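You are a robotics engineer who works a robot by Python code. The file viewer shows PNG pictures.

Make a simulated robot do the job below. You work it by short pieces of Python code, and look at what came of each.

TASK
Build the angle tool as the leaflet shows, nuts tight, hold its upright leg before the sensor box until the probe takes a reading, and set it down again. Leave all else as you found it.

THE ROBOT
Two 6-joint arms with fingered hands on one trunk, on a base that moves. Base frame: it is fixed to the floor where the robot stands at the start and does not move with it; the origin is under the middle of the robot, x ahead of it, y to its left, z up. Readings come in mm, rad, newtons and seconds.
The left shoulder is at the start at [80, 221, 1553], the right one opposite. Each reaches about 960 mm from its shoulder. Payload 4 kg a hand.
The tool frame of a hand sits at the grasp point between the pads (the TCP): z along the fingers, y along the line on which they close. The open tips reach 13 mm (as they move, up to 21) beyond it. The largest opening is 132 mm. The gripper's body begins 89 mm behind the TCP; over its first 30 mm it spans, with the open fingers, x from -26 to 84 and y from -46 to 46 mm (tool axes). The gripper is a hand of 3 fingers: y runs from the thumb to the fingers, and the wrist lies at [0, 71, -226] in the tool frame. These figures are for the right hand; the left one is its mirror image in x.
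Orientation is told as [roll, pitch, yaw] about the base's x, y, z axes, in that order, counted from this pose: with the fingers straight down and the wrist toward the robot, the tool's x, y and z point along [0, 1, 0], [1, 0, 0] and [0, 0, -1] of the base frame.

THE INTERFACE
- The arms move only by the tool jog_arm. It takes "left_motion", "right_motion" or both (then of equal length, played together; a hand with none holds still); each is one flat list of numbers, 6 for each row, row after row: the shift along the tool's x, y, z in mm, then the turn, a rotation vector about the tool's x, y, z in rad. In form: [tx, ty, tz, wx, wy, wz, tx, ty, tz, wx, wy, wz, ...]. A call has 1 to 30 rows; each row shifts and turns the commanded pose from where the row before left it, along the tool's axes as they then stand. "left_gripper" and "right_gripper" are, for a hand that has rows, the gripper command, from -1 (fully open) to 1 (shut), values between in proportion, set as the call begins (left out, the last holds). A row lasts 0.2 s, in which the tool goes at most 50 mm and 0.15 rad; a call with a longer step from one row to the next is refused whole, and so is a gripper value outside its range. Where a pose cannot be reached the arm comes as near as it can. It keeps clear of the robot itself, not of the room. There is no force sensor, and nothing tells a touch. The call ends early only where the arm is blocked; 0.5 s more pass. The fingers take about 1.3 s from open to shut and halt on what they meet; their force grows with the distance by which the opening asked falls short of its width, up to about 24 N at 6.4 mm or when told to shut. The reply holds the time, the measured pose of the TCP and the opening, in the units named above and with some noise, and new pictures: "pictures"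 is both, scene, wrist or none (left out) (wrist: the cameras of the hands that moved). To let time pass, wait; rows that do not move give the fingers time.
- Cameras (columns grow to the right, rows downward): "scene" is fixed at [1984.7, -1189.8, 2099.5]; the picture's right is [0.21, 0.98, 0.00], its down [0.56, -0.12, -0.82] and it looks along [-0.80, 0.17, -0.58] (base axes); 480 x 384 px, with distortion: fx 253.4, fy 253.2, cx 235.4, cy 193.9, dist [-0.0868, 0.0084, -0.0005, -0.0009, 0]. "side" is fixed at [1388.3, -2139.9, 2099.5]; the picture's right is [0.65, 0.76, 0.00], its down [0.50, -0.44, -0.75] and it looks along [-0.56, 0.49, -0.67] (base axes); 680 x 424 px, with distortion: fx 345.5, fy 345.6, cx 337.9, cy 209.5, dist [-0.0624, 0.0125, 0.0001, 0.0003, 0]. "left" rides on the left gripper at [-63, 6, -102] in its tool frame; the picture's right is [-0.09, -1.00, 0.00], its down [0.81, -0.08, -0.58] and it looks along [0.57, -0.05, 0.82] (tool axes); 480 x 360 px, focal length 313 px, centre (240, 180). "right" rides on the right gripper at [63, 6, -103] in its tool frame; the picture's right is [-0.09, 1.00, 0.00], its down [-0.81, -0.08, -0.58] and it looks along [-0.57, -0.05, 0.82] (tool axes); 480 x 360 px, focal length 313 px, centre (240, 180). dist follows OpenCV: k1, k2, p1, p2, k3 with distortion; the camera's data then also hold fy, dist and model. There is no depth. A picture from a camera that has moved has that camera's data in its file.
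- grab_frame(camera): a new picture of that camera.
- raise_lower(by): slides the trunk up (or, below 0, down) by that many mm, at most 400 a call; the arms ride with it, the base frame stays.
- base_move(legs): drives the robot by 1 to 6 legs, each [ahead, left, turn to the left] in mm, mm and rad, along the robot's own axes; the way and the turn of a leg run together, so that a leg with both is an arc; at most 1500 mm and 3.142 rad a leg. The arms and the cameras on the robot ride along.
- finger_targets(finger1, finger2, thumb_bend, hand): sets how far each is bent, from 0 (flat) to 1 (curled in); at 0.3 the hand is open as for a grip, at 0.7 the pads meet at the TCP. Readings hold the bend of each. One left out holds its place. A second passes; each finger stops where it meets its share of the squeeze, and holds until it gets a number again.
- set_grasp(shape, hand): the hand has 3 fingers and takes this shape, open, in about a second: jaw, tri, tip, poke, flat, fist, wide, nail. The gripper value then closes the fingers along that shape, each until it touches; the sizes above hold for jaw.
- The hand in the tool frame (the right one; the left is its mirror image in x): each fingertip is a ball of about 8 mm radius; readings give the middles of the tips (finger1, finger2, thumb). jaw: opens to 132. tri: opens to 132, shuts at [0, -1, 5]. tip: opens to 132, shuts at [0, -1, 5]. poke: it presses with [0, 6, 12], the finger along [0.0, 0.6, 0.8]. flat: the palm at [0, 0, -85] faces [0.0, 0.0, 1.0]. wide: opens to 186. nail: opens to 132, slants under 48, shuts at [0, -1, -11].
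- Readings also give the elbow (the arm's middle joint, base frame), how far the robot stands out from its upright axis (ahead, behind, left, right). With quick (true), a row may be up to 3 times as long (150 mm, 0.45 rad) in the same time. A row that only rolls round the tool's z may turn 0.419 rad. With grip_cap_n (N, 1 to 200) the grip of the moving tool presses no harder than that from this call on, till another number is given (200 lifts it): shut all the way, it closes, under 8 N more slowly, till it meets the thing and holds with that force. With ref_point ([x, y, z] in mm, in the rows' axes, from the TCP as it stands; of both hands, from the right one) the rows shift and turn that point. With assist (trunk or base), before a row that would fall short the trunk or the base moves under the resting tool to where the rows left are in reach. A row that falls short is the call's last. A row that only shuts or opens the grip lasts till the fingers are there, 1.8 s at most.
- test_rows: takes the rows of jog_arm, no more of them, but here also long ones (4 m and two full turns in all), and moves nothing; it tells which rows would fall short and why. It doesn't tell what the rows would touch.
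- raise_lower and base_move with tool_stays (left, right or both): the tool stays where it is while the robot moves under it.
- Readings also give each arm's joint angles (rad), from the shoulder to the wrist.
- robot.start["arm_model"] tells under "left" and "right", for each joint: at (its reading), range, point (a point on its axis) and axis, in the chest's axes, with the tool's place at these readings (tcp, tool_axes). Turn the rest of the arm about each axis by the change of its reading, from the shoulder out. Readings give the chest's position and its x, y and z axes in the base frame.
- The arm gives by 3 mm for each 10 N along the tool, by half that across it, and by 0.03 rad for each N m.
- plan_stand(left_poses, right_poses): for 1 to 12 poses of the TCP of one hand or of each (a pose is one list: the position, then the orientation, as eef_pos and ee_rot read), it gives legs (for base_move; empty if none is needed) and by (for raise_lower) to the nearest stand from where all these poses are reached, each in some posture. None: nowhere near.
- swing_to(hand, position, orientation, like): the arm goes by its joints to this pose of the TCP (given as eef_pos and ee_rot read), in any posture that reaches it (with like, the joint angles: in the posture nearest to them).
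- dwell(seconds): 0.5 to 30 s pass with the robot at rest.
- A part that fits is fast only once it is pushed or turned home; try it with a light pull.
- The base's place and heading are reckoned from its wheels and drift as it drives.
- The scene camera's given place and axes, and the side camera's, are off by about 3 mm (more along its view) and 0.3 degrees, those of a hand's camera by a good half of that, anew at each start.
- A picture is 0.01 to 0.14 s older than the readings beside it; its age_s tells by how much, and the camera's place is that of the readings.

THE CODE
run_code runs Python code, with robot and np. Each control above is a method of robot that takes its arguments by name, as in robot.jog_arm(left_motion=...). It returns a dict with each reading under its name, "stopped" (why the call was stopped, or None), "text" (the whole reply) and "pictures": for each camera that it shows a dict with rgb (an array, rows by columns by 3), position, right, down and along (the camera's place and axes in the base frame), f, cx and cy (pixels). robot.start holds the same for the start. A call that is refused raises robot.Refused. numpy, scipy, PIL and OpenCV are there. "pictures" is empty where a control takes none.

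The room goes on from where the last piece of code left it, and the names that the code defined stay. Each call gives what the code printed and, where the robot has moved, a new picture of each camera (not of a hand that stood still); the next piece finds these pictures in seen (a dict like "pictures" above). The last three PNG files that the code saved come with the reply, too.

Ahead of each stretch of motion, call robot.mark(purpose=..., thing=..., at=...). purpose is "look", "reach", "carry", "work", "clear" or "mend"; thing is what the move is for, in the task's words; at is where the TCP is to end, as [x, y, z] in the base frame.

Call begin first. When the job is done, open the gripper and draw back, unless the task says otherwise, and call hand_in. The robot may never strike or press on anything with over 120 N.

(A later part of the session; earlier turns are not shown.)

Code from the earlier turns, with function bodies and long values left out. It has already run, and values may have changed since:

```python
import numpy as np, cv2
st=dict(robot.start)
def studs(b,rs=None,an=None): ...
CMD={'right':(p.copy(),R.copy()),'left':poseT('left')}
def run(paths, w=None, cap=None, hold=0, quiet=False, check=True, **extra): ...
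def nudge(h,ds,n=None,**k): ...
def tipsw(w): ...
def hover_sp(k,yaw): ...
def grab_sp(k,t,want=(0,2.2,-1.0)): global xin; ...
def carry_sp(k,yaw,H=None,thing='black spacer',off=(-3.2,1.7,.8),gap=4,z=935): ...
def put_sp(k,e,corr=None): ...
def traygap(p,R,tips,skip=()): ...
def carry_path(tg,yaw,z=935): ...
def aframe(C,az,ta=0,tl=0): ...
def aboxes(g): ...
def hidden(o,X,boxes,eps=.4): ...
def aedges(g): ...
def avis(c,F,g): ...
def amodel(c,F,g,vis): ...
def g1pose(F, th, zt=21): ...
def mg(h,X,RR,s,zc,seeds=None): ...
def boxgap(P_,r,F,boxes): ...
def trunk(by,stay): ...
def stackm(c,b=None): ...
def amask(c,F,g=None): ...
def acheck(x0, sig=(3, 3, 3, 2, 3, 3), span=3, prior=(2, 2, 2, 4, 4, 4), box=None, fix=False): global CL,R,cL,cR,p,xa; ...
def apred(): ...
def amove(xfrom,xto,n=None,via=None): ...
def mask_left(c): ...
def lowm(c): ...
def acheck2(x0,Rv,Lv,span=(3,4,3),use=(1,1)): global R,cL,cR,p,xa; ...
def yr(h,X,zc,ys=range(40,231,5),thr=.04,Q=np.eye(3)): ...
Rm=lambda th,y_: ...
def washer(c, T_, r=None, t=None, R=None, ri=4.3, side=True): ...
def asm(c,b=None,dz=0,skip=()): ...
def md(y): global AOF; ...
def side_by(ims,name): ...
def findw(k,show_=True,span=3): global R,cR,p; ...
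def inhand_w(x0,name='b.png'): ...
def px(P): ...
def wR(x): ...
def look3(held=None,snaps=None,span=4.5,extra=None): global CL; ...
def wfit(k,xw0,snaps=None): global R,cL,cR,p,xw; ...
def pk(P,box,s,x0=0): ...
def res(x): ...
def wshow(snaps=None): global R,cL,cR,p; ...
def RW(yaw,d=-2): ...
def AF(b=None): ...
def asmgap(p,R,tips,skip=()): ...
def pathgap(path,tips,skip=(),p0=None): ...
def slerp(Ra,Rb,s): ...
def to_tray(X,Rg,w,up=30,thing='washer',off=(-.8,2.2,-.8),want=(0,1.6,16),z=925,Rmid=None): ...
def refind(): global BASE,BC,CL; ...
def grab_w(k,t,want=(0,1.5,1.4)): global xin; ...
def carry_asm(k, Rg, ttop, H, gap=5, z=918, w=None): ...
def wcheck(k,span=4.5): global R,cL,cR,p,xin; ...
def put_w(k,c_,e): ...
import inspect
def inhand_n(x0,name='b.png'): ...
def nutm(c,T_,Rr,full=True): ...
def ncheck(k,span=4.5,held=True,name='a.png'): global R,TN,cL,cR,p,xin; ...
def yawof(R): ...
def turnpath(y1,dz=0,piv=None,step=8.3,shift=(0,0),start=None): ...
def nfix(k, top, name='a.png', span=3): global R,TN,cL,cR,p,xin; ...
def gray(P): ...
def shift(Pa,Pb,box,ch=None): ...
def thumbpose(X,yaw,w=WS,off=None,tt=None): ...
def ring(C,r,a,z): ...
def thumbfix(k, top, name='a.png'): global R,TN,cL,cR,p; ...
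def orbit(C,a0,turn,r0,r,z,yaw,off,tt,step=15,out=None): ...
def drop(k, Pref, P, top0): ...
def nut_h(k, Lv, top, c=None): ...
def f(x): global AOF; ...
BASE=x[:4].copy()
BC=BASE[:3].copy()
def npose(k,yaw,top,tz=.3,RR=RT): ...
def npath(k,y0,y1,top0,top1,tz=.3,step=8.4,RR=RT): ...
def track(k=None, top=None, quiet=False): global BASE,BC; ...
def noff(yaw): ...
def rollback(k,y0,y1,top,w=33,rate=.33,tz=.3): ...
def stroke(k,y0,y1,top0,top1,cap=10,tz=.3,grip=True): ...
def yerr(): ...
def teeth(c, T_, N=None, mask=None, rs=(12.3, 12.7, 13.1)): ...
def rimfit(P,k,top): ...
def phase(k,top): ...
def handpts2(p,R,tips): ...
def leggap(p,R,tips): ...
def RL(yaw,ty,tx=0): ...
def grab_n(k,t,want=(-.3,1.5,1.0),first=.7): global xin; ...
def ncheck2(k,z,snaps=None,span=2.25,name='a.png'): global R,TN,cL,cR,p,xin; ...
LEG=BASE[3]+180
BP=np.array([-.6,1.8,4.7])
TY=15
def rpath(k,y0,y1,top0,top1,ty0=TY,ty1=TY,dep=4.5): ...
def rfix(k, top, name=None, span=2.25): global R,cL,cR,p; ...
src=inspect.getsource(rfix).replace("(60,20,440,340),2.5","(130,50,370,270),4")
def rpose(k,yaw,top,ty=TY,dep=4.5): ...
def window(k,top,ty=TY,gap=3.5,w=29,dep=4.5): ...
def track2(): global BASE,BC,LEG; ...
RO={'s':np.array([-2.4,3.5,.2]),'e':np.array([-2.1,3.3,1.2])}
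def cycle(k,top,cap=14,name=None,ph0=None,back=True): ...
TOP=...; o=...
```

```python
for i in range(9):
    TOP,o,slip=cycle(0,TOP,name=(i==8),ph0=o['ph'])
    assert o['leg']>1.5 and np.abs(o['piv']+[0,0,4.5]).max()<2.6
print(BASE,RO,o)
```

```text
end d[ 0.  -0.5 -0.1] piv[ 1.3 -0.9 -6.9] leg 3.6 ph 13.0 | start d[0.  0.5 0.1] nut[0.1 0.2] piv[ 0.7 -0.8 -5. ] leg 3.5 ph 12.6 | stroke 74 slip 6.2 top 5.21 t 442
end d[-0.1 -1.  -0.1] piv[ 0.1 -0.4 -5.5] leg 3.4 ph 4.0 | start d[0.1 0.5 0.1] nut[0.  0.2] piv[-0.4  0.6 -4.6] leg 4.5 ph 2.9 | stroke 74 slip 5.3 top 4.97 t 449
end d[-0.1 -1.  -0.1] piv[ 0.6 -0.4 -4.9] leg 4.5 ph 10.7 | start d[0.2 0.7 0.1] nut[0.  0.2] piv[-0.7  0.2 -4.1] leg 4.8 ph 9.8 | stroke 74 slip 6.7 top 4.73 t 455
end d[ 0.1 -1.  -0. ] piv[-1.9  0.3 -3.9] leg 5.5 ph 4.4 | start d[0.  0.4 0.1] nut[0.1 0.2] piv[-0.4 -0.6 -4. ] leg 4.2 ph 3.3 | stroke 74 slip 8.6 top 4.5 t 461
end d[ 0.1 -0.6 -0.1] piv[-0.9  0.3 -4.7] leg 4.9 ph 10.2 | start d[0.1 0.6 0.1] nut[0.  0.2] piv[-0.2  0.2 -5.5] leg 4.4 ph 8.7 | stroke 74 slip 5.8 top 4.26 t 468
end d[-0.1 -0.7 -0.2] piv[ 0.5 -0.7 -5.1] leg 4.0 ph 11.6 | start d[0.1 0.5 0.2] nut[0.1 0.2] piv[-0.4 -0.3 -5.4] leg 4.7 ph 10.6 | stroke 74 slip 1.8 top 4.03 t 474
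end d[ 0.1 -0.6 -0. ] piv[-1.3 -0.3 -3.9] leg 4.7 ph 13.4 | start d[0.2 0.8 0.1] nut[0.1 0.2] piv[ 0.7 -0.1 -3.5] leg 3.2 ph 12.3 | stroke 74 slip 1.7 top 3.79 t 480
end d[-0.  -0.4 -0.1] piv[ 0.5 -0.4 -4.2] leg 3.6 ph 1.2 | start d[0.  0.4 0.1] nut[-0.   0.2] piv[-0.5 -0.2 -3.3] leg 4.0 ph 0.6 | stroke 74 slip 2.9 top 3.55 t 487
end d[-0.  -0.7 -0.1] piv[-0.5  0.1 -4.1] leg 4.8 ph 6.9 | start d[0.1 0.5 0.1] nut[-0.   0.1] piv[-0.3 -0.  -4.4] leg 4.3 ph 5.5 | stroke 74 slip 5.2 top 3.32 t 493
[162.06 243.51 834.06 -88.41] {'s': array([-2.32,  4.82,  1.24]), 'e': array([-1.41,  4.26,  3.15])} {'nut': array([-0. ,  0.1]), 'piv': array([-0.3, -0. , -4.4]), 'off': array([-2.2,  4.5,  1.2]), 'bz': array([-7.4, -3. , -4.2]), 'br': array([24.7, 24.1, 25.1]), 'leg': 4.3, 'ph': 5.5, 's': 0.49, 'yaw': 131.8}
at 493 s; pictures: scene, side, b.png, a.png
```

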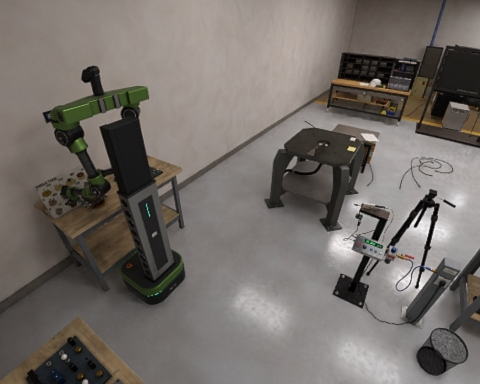

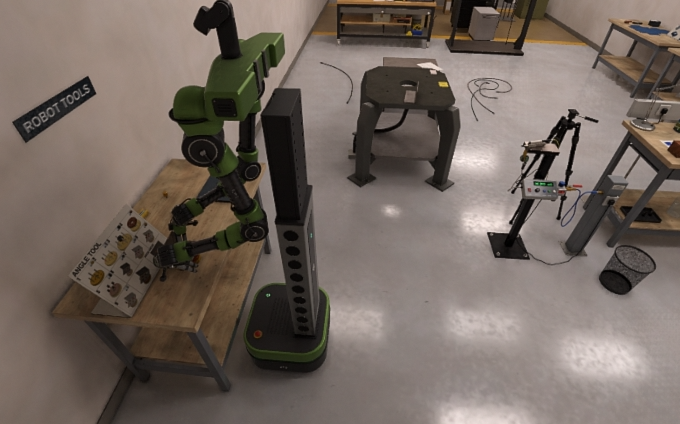

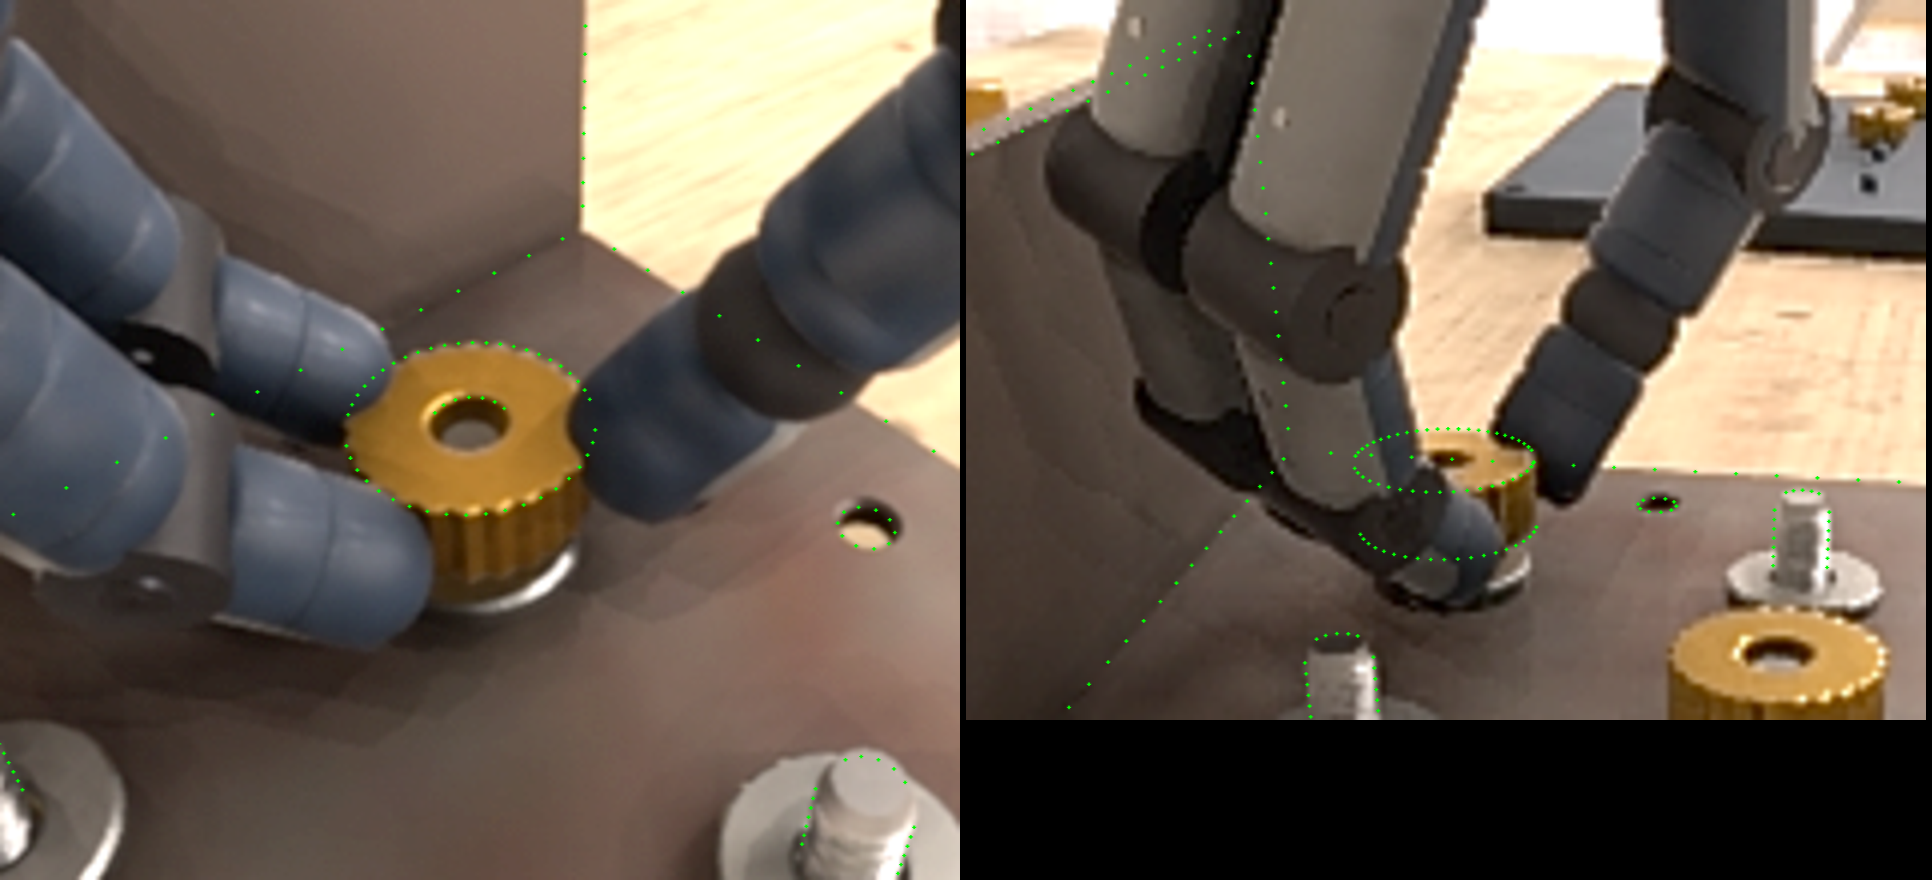

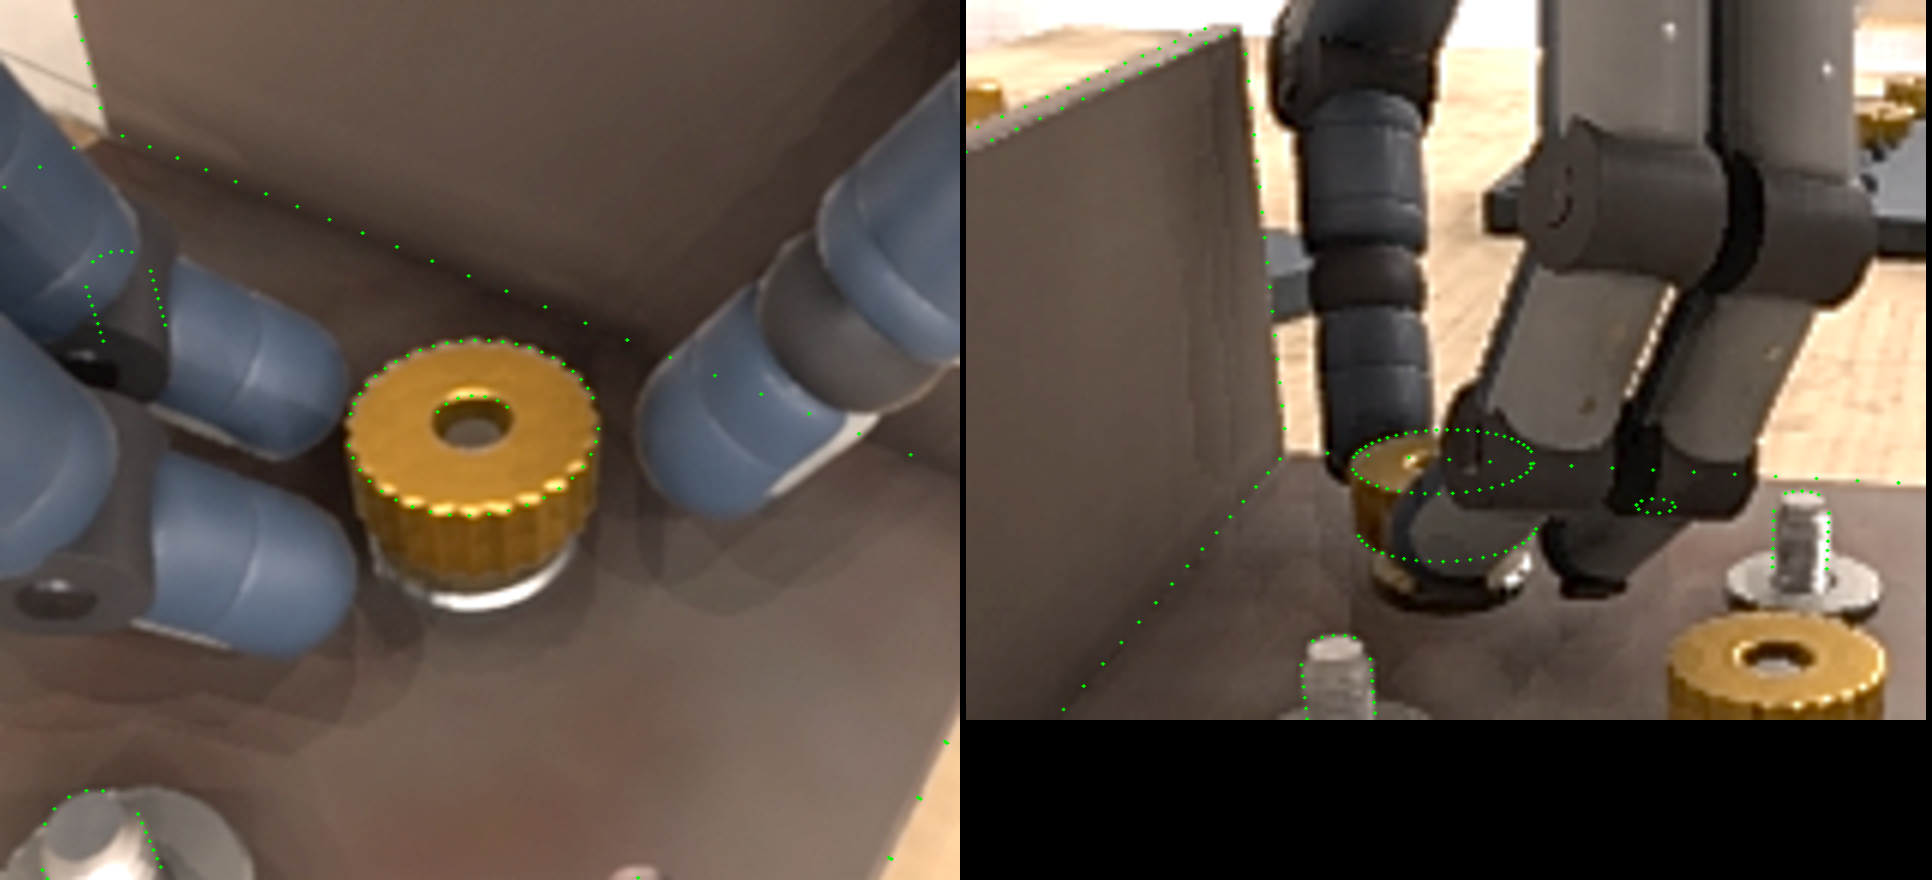

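```python
for i in range(2):
    TOP,o,slip=cycle(0,TOP,cap=12,ph0=o['ph'])
    assert o['leg']>1.5 and np.abs(o['piv']+[0,0,4.5]).max()<2.6
def firm(k,top,ph,step=24.6,name='a.png'):
    # firm grip, short steps; stops when the fingers wind up or the assembly starts to turn
    y=yawof(CMD['right'][1]);_,ye=window(k,top);first=st['right_grip_width']>22;tot=0
    while y-ye>8:
        y1=max(ye,y-step);path=rpath(k,y,y1,top,top)
        if first: run({'right':[CMD['right']]+path},w=0,cap=200,quiet=True)
        else: run({'right':path},quiet=True)
        B0=BASE.copy();d=track2();o=rfix(k,top,name);tp=np.array(st['right_fingertips']);wu=tp[1,1]-tp[0,1]
        slip=((o['ph']-ph+(y-y1))+3)%15-3;ph=o['ph'];tot+=y-y1-slip
        print('yaw',round(y1),'d',d[[0,1,3]],'piv',o['piv'],'bz',o['bz'],'leg',o['leg'],'ph',ph,o['s'],'slip',round(slip,1),'wind',round(wu,1),'yerr',yerr())
        y=y1;first=False
        if wu>4.6 or d[3]<-.8: return True,o,tot
    return False,o,tot
done,o,tot=firm(0,TOP,o['ph']);print(done,tot)
```

```text
end d[ 0.1 -0.5 -0. ] piv[ 0.1  0.4 -4.6] leg 4.2 ph 13.0 | start d[0.  0.5 0.1] nut[0.1 0.2] piv[ 0.8  0.3 -5.3] leg 3.0 ph 12.0 | stroke 74 slip 6.5 top 3.08 t 500
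end d[-0.2 -0.6 -0.2] piv[ 1.9 -0.6 -6.2] leg 3.7 ph 7.2 | start d[0.3 0.6 0.1] nut[0.1 0.3] piv[-0.7  0.2 -4.8] leg 4.1 ph 6.9 | stroke 74 slip 9.2 top 2.85 t 506
yaw 108 d [ 0.3 -0.  -0. ] piv [-0.8  0.3 -5.2] bz [-8.5 -2.5 -3.6] leg 26.2 ph 4.3 0.42 slip 7.0 wind 2.3 yerr -0.43
yaw 83 d [-0.2 -0.4 -0.2] piv [-0.3  0.6 -5.2] bz [-8.4 -4.2 -3.9] leg 18.2 ph 12.5 0.57 slip 2.8 wind 2.5 yerr -0.53
yaw 59 d [-0.1 -1.  -0.5] piv [-0.2  0.7 -4.8] bz [-8.  -1.2 -2.7] leg 5.5 ph 6.2 0.75 slip 3.3 wind 1.4 yerr -0.28
False 60.7
at 511 s; pictures: scene, right, side, a.png
```

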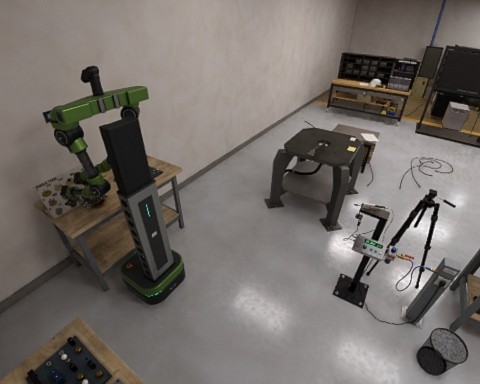

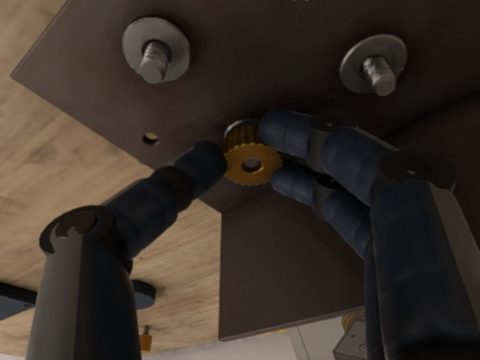

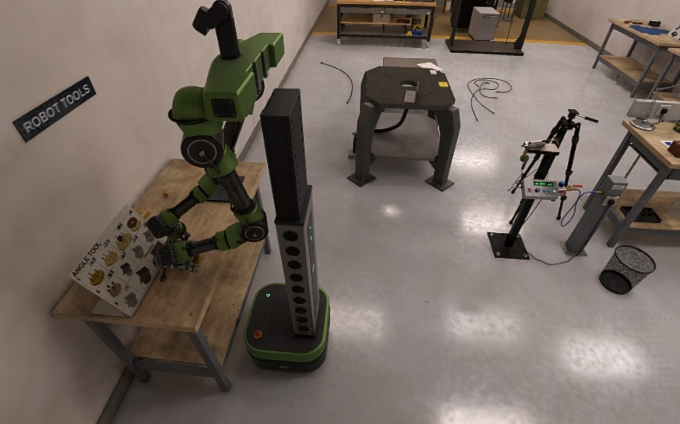

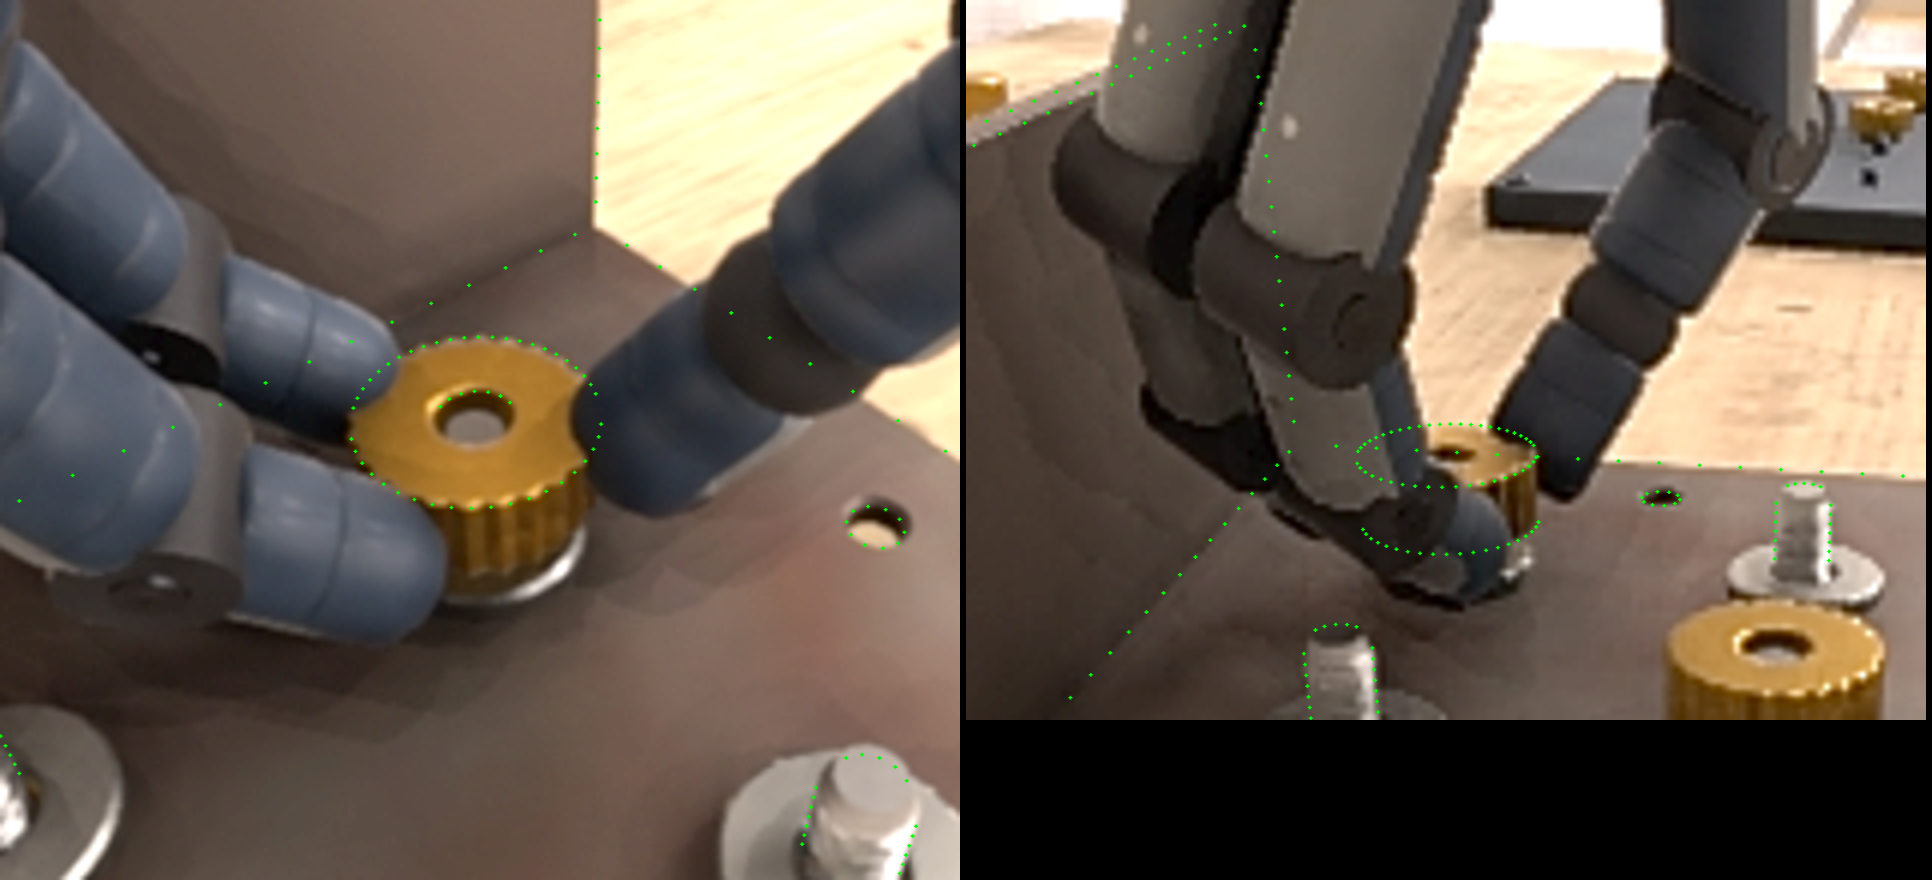

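```python
def back(k,top,name=None):
    y1=yawof(CMD['right'][1]);y2,_=window(k,top)
    run({'right':[CMD['right']]+rpath(k,y1,y2,top,top)},w=29,cap=200,quiet=True)
    d=track2();o=rfix(k,top,name);RO['s']=RO['s']-.4*np.clip(o['piv']+[0,0,4.5],-2,2);print('back',d,o);return o
TOP=2.65;o=back(0,TOP)
done,o,tot=firm(0,TOP-.1,o['ph'],step=18.5);print(done,tot)
```

```text
back [ 0.4  0.   0.  -0.1] {'nut': array([0.2, 0.5]), 'piv': array([-1. ,  0.1, -4.2]), 'off': array([-1.8,  4.1,  1.4]), 'bz': array([-7.7, -0.7, -4.5]), 'br': array([25.2, 23.8, 23.3]), 'leg': 5.2, 'ph': 5.7, 's': 0.49, 'yaw': 131.4}
yaw 114 d [ 0.5  0.  -0.1] piv [-1.5 -0.4 -5.2] bz [-8.3 -3.5 -3.4] leg 22.7 ph 4.3 0.41 slip 2.1 wind 4.3 yerr -0.37
yaw 95 d [ 0.2 -0.  -0. ] piv [-2.7  0.1 -4.9] bz [-8.3 -3.1 -3.1] leg 23.4 ph 8.8 0.53 slip 8.0 wind 5.3 yerr -0.32
True 26.9
at 517 s; pictures: scene, right, side, a.png
```

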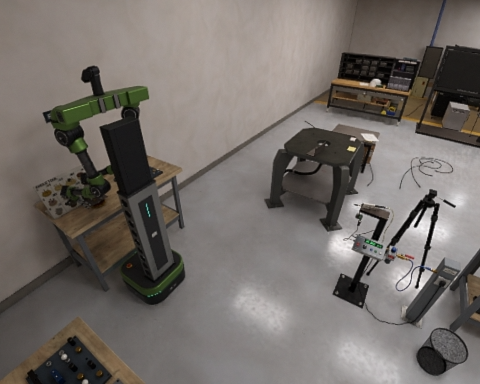

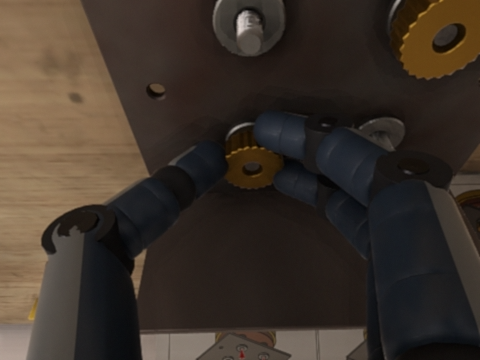

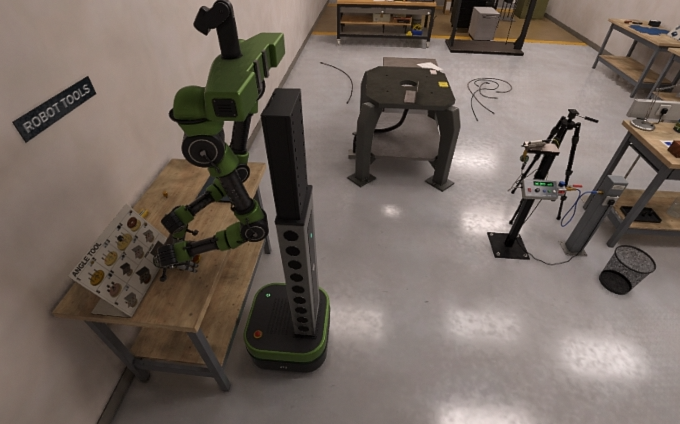

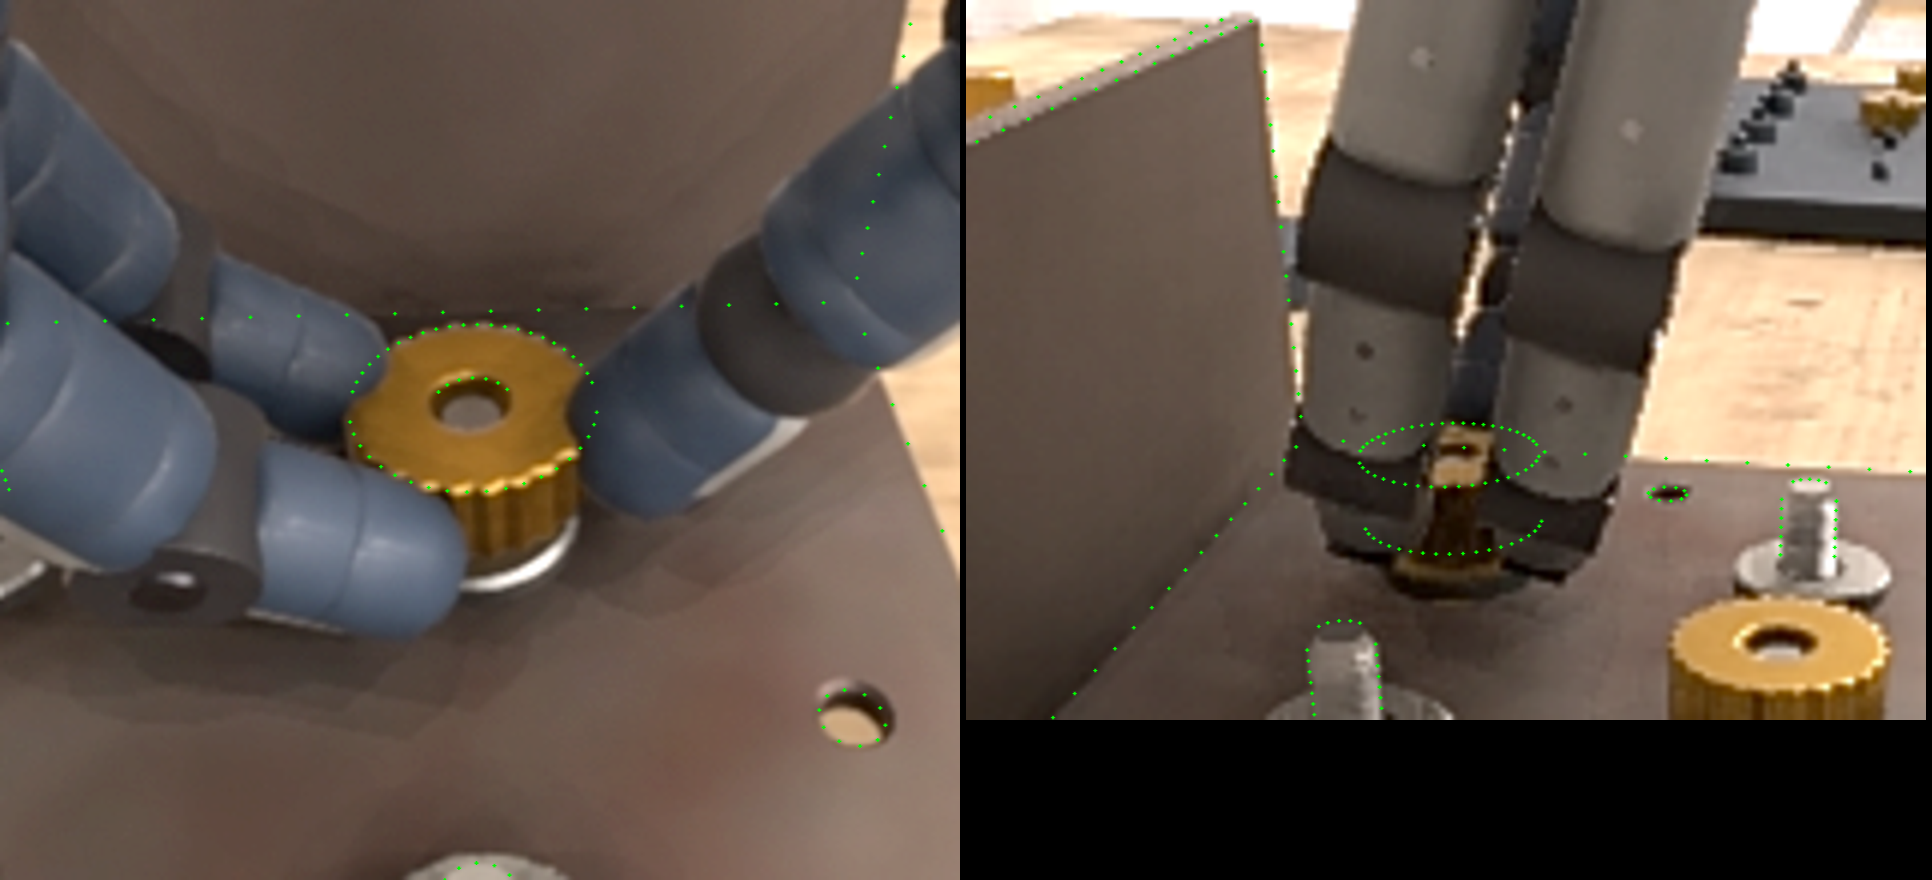

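```python
def snug(k,top,ph,step=10,name='a.png'):
    y=yawof(CMD['right'][1]);y1=y-step;run({'right':rpath(k,y,y1,top,top)},quiet=True)
    d=track2();o=rfix(k,top,name);tp=np.array(st['right_fingertips']);wu=tp[1,1]-tp[0,1];turn=((ph-o['ph'])+3)%15-3
    print('yaw',round(y1),'d',d[[0,1,3]],'piv',o['piv'],'bz',o['bz'],'leg',o['leg'],'ph',o['ph'],o['s'],'nut turned',round(turn,1),'wind',round(wu,1),'yerr',yerr());return o,turn,d
o,turn,d=snug(0,2.5,o['ph'])
```

```text
yaw 85 d [ 0.2 -0.2 -0.1] piv [-3.2  0.7 -4.3] bz [-6.6 -2.4 -2.7] leg 21.0 ph 15.0 0.55 nut turned 8.8 wind 6.5 yerr -0.01
at 518 s; pictures: scene, right, side, a.png
```

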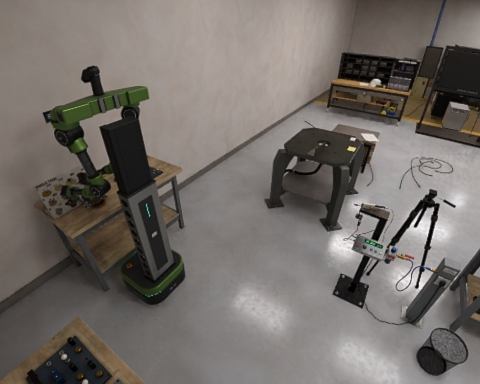

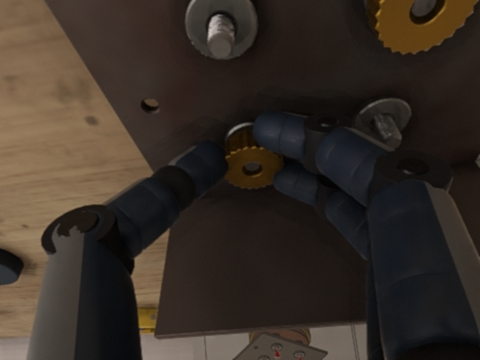

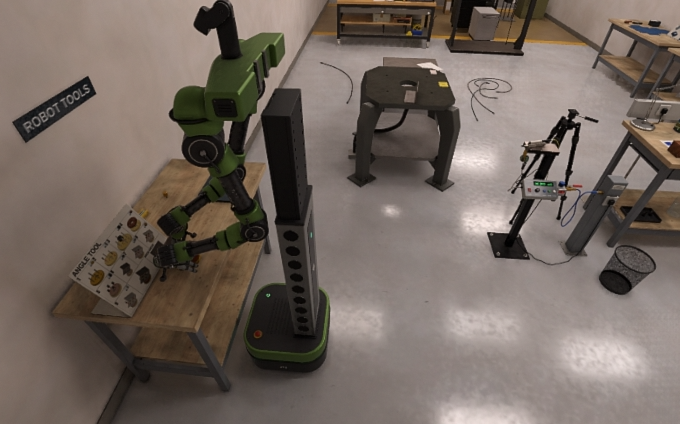

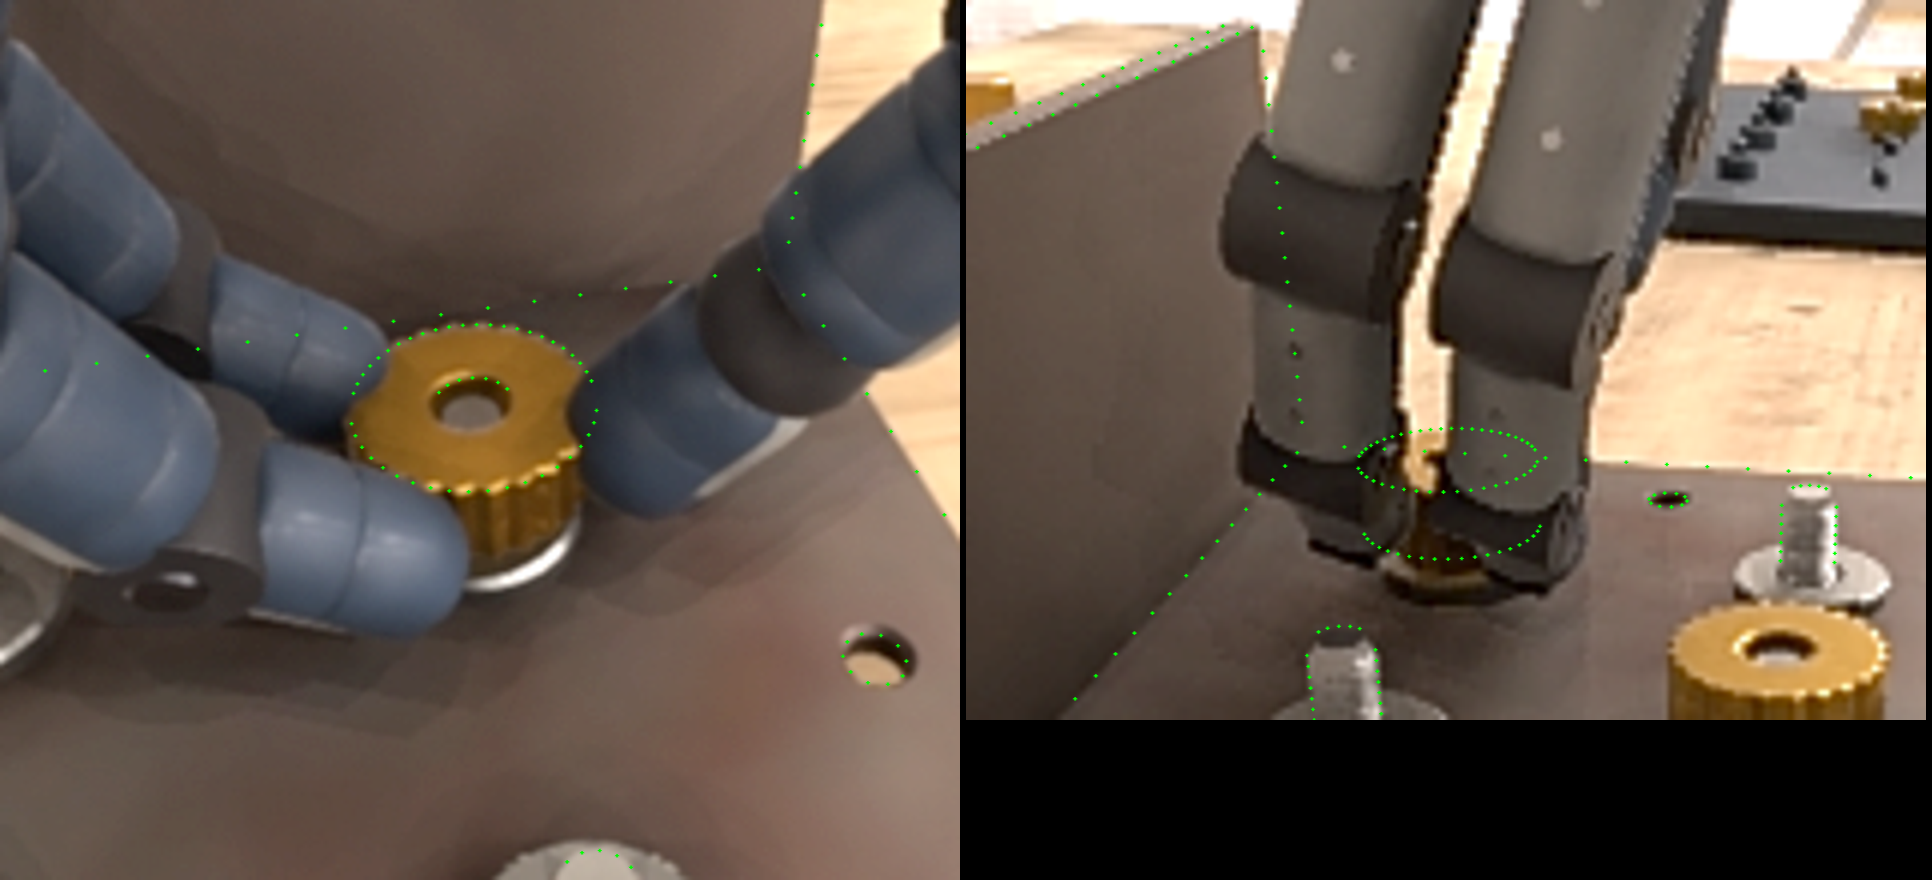

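```python
for i in range(2):
    o,turn,d=snug(0,2.45,o['ph'])
    if turn<2: break
```

```text
yaw 75 d [ 2.2 -1.4 -0.6] piv [-3.4  1.  -5.2] bz [-7.3 -3.1 -3.9] leg 16.9 ph 11.8 0.71 nut turned 3.2 wind 8.2 yerr -0.49
yaw 65 d [ 4.9 -0.9 -2.8] piv [-3.2  1.2 -5.8] bz [-7.1 -3.6 -4.5] leg 15.3 ph 11.7 0.7 nut turned 0.1 wind 10.1 yerr -0.06
at 520 s; pictures: scene, right, side, a.png
```

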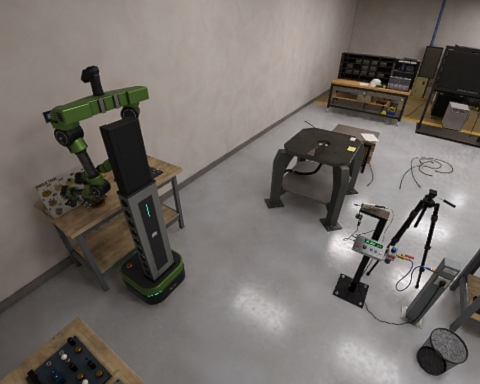

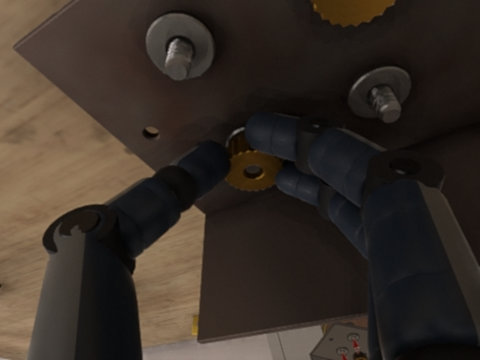

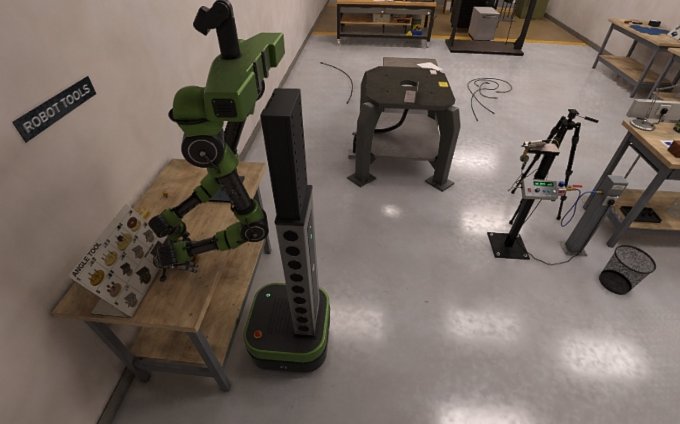

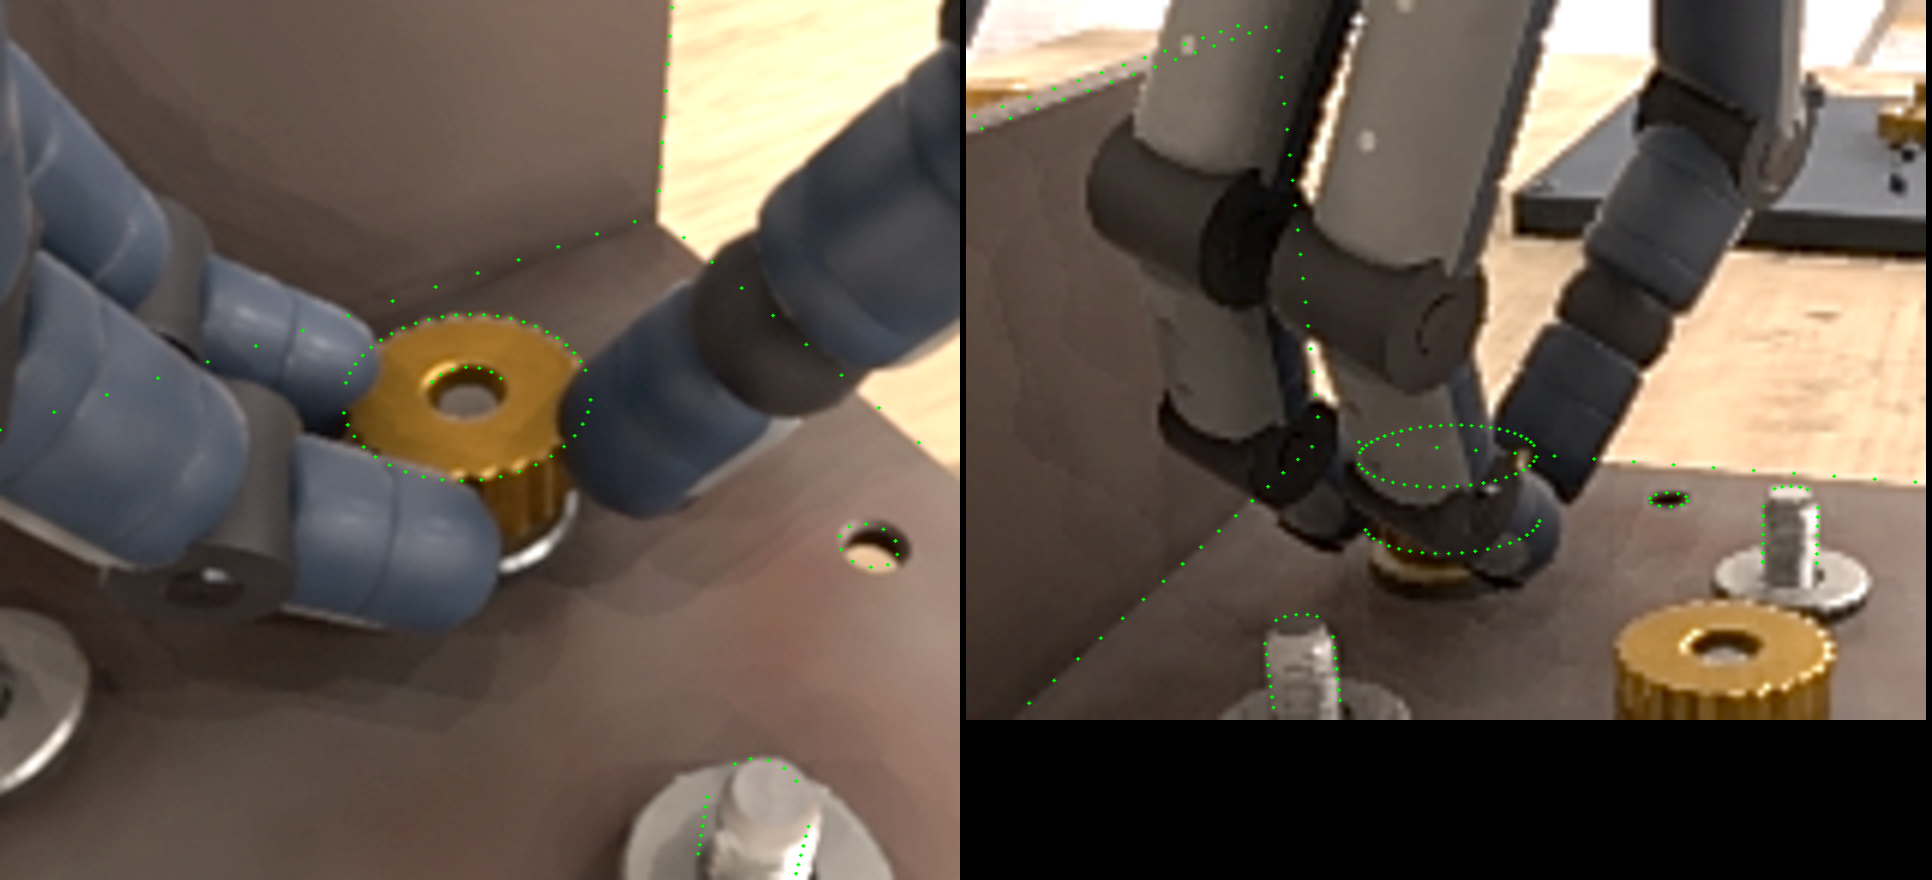

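```python
track2();print(BASE)
BP0=BP.copy();TOP=2.45
nudge('right',[[0,0,0]],n=[1],w=33,cap=200,quiet=True);print(track2(),rfix(0,TOP))
BP=BP0+[1.8,0,0]
y1=yawof(CMD['right'][1]);y2=LEG+36
run({'right':rpath(0,y1,y2,TOP,TOP)},w=29,quiet=True);print(track2());o=rfix(0,TOP,'b.png');print(o)
```

```text
[170.03 240.66 834.06 -92.44]
[-0.2  0.2  0.   0.1] {'nut': array([ 0.8, -0.2]), 'piv': array([-2.4,  0.2, -3.4]), 'off': array([-3.8,  6.3,  2.4]), 'bz': array([-7.3, -1.8, -2.7]), 'br': array([25.8, 23.5, 27.9]), 'leg': 10.5, 'ph': 11.4, 's': 0.52, 'yaw': 63.9}
[-0.1  0.2  0.   0.3]
{'nut': array([0.2, 0.5]), 'piv': array([ 0.5, -0.6, -4.4]), 'off': array([-2.7,  4.5,  1.5]), 'bz': array([-8.6, -1.5, -3.2]), 'br': array([23. , 23.1, 25.9]), 'leg': 6.9, 'ph': 11.2, 's': 0.44, 'yaw': 122.3}
at 523 s; pictures: scene, right, side, b.png
```

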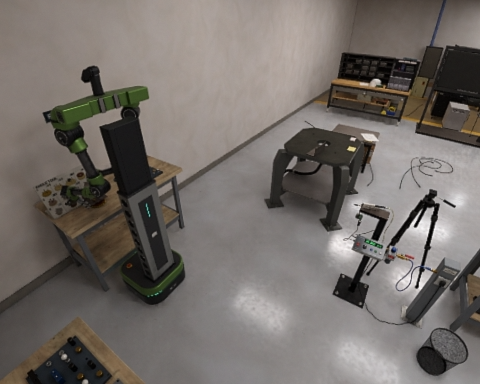

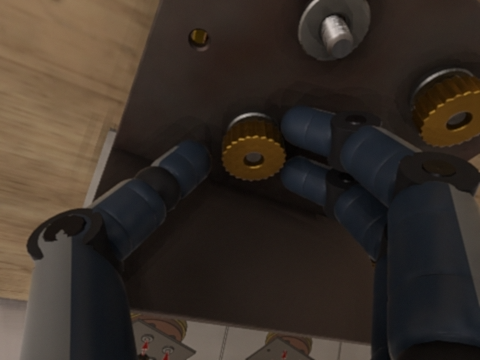

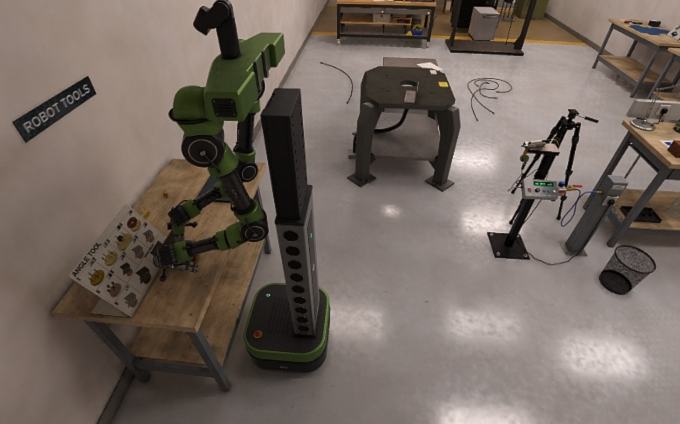

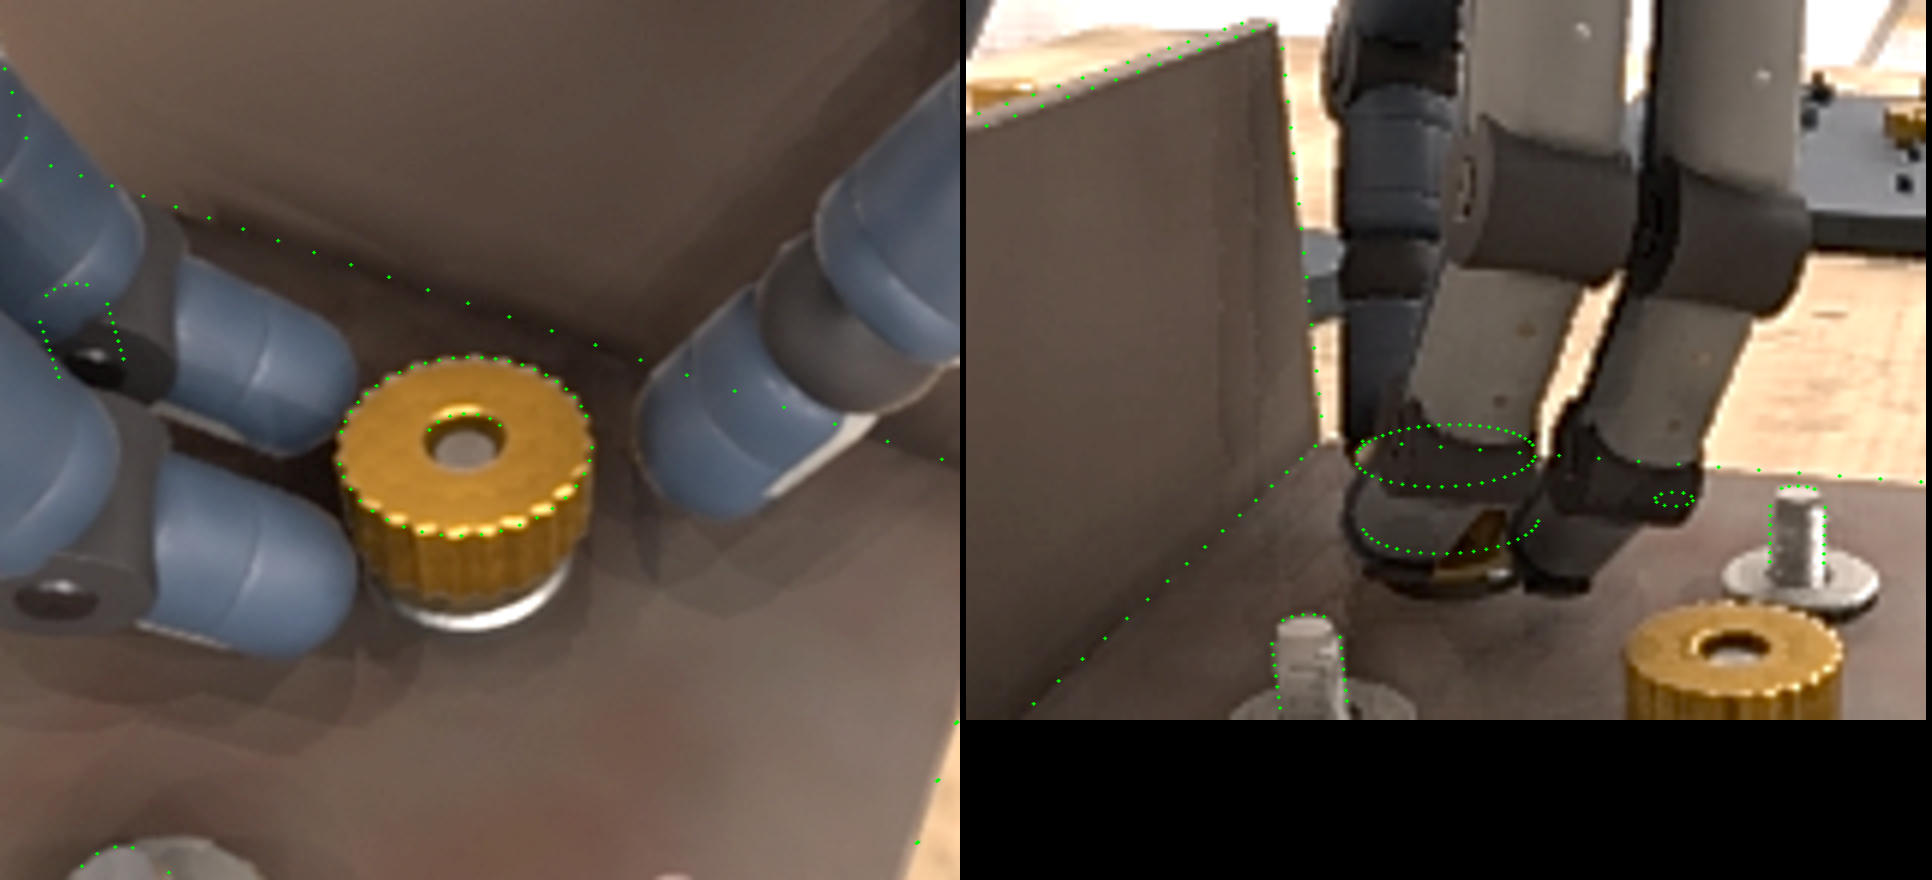

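```python
nudge('right',[[0,0,0]],n=[1],w=0,cap=200,quiet=True)
for i in range(3):
    o,turn,d=snug(0,2.45,o['ph'],step=10)
    if d[3]<-1.5: break
```

```text
yaw 114 d [0.1 0.3 0.1] piv [-0.8  0.3 -4.5] bz [-7.9 -1.9 -1.8] leg 17.9 ph 8.3 0.44 nut turned 2.9 wind 0.3 yerr -0.53
yaw 104 d [ 0.1  0.1 -0.1] piv [-0.9  0.2 -3.8] bz [-7.1 -1.2 -1.2] leg 22.8 ph 2.4 0.46 nut turned 5.9 wind 0.3 yerr -0.27
yaw 94 d [-0.1  0.1 -0.2] piv [-1.   0.2 -3.6] bz [-7.  -1.  -0.8] leg 20.1 ph 10.8 0.48 nut turned 6.6 wind 0.3 yerr -0.29
at 527 s; pictures: scene, right, side, a.png
```

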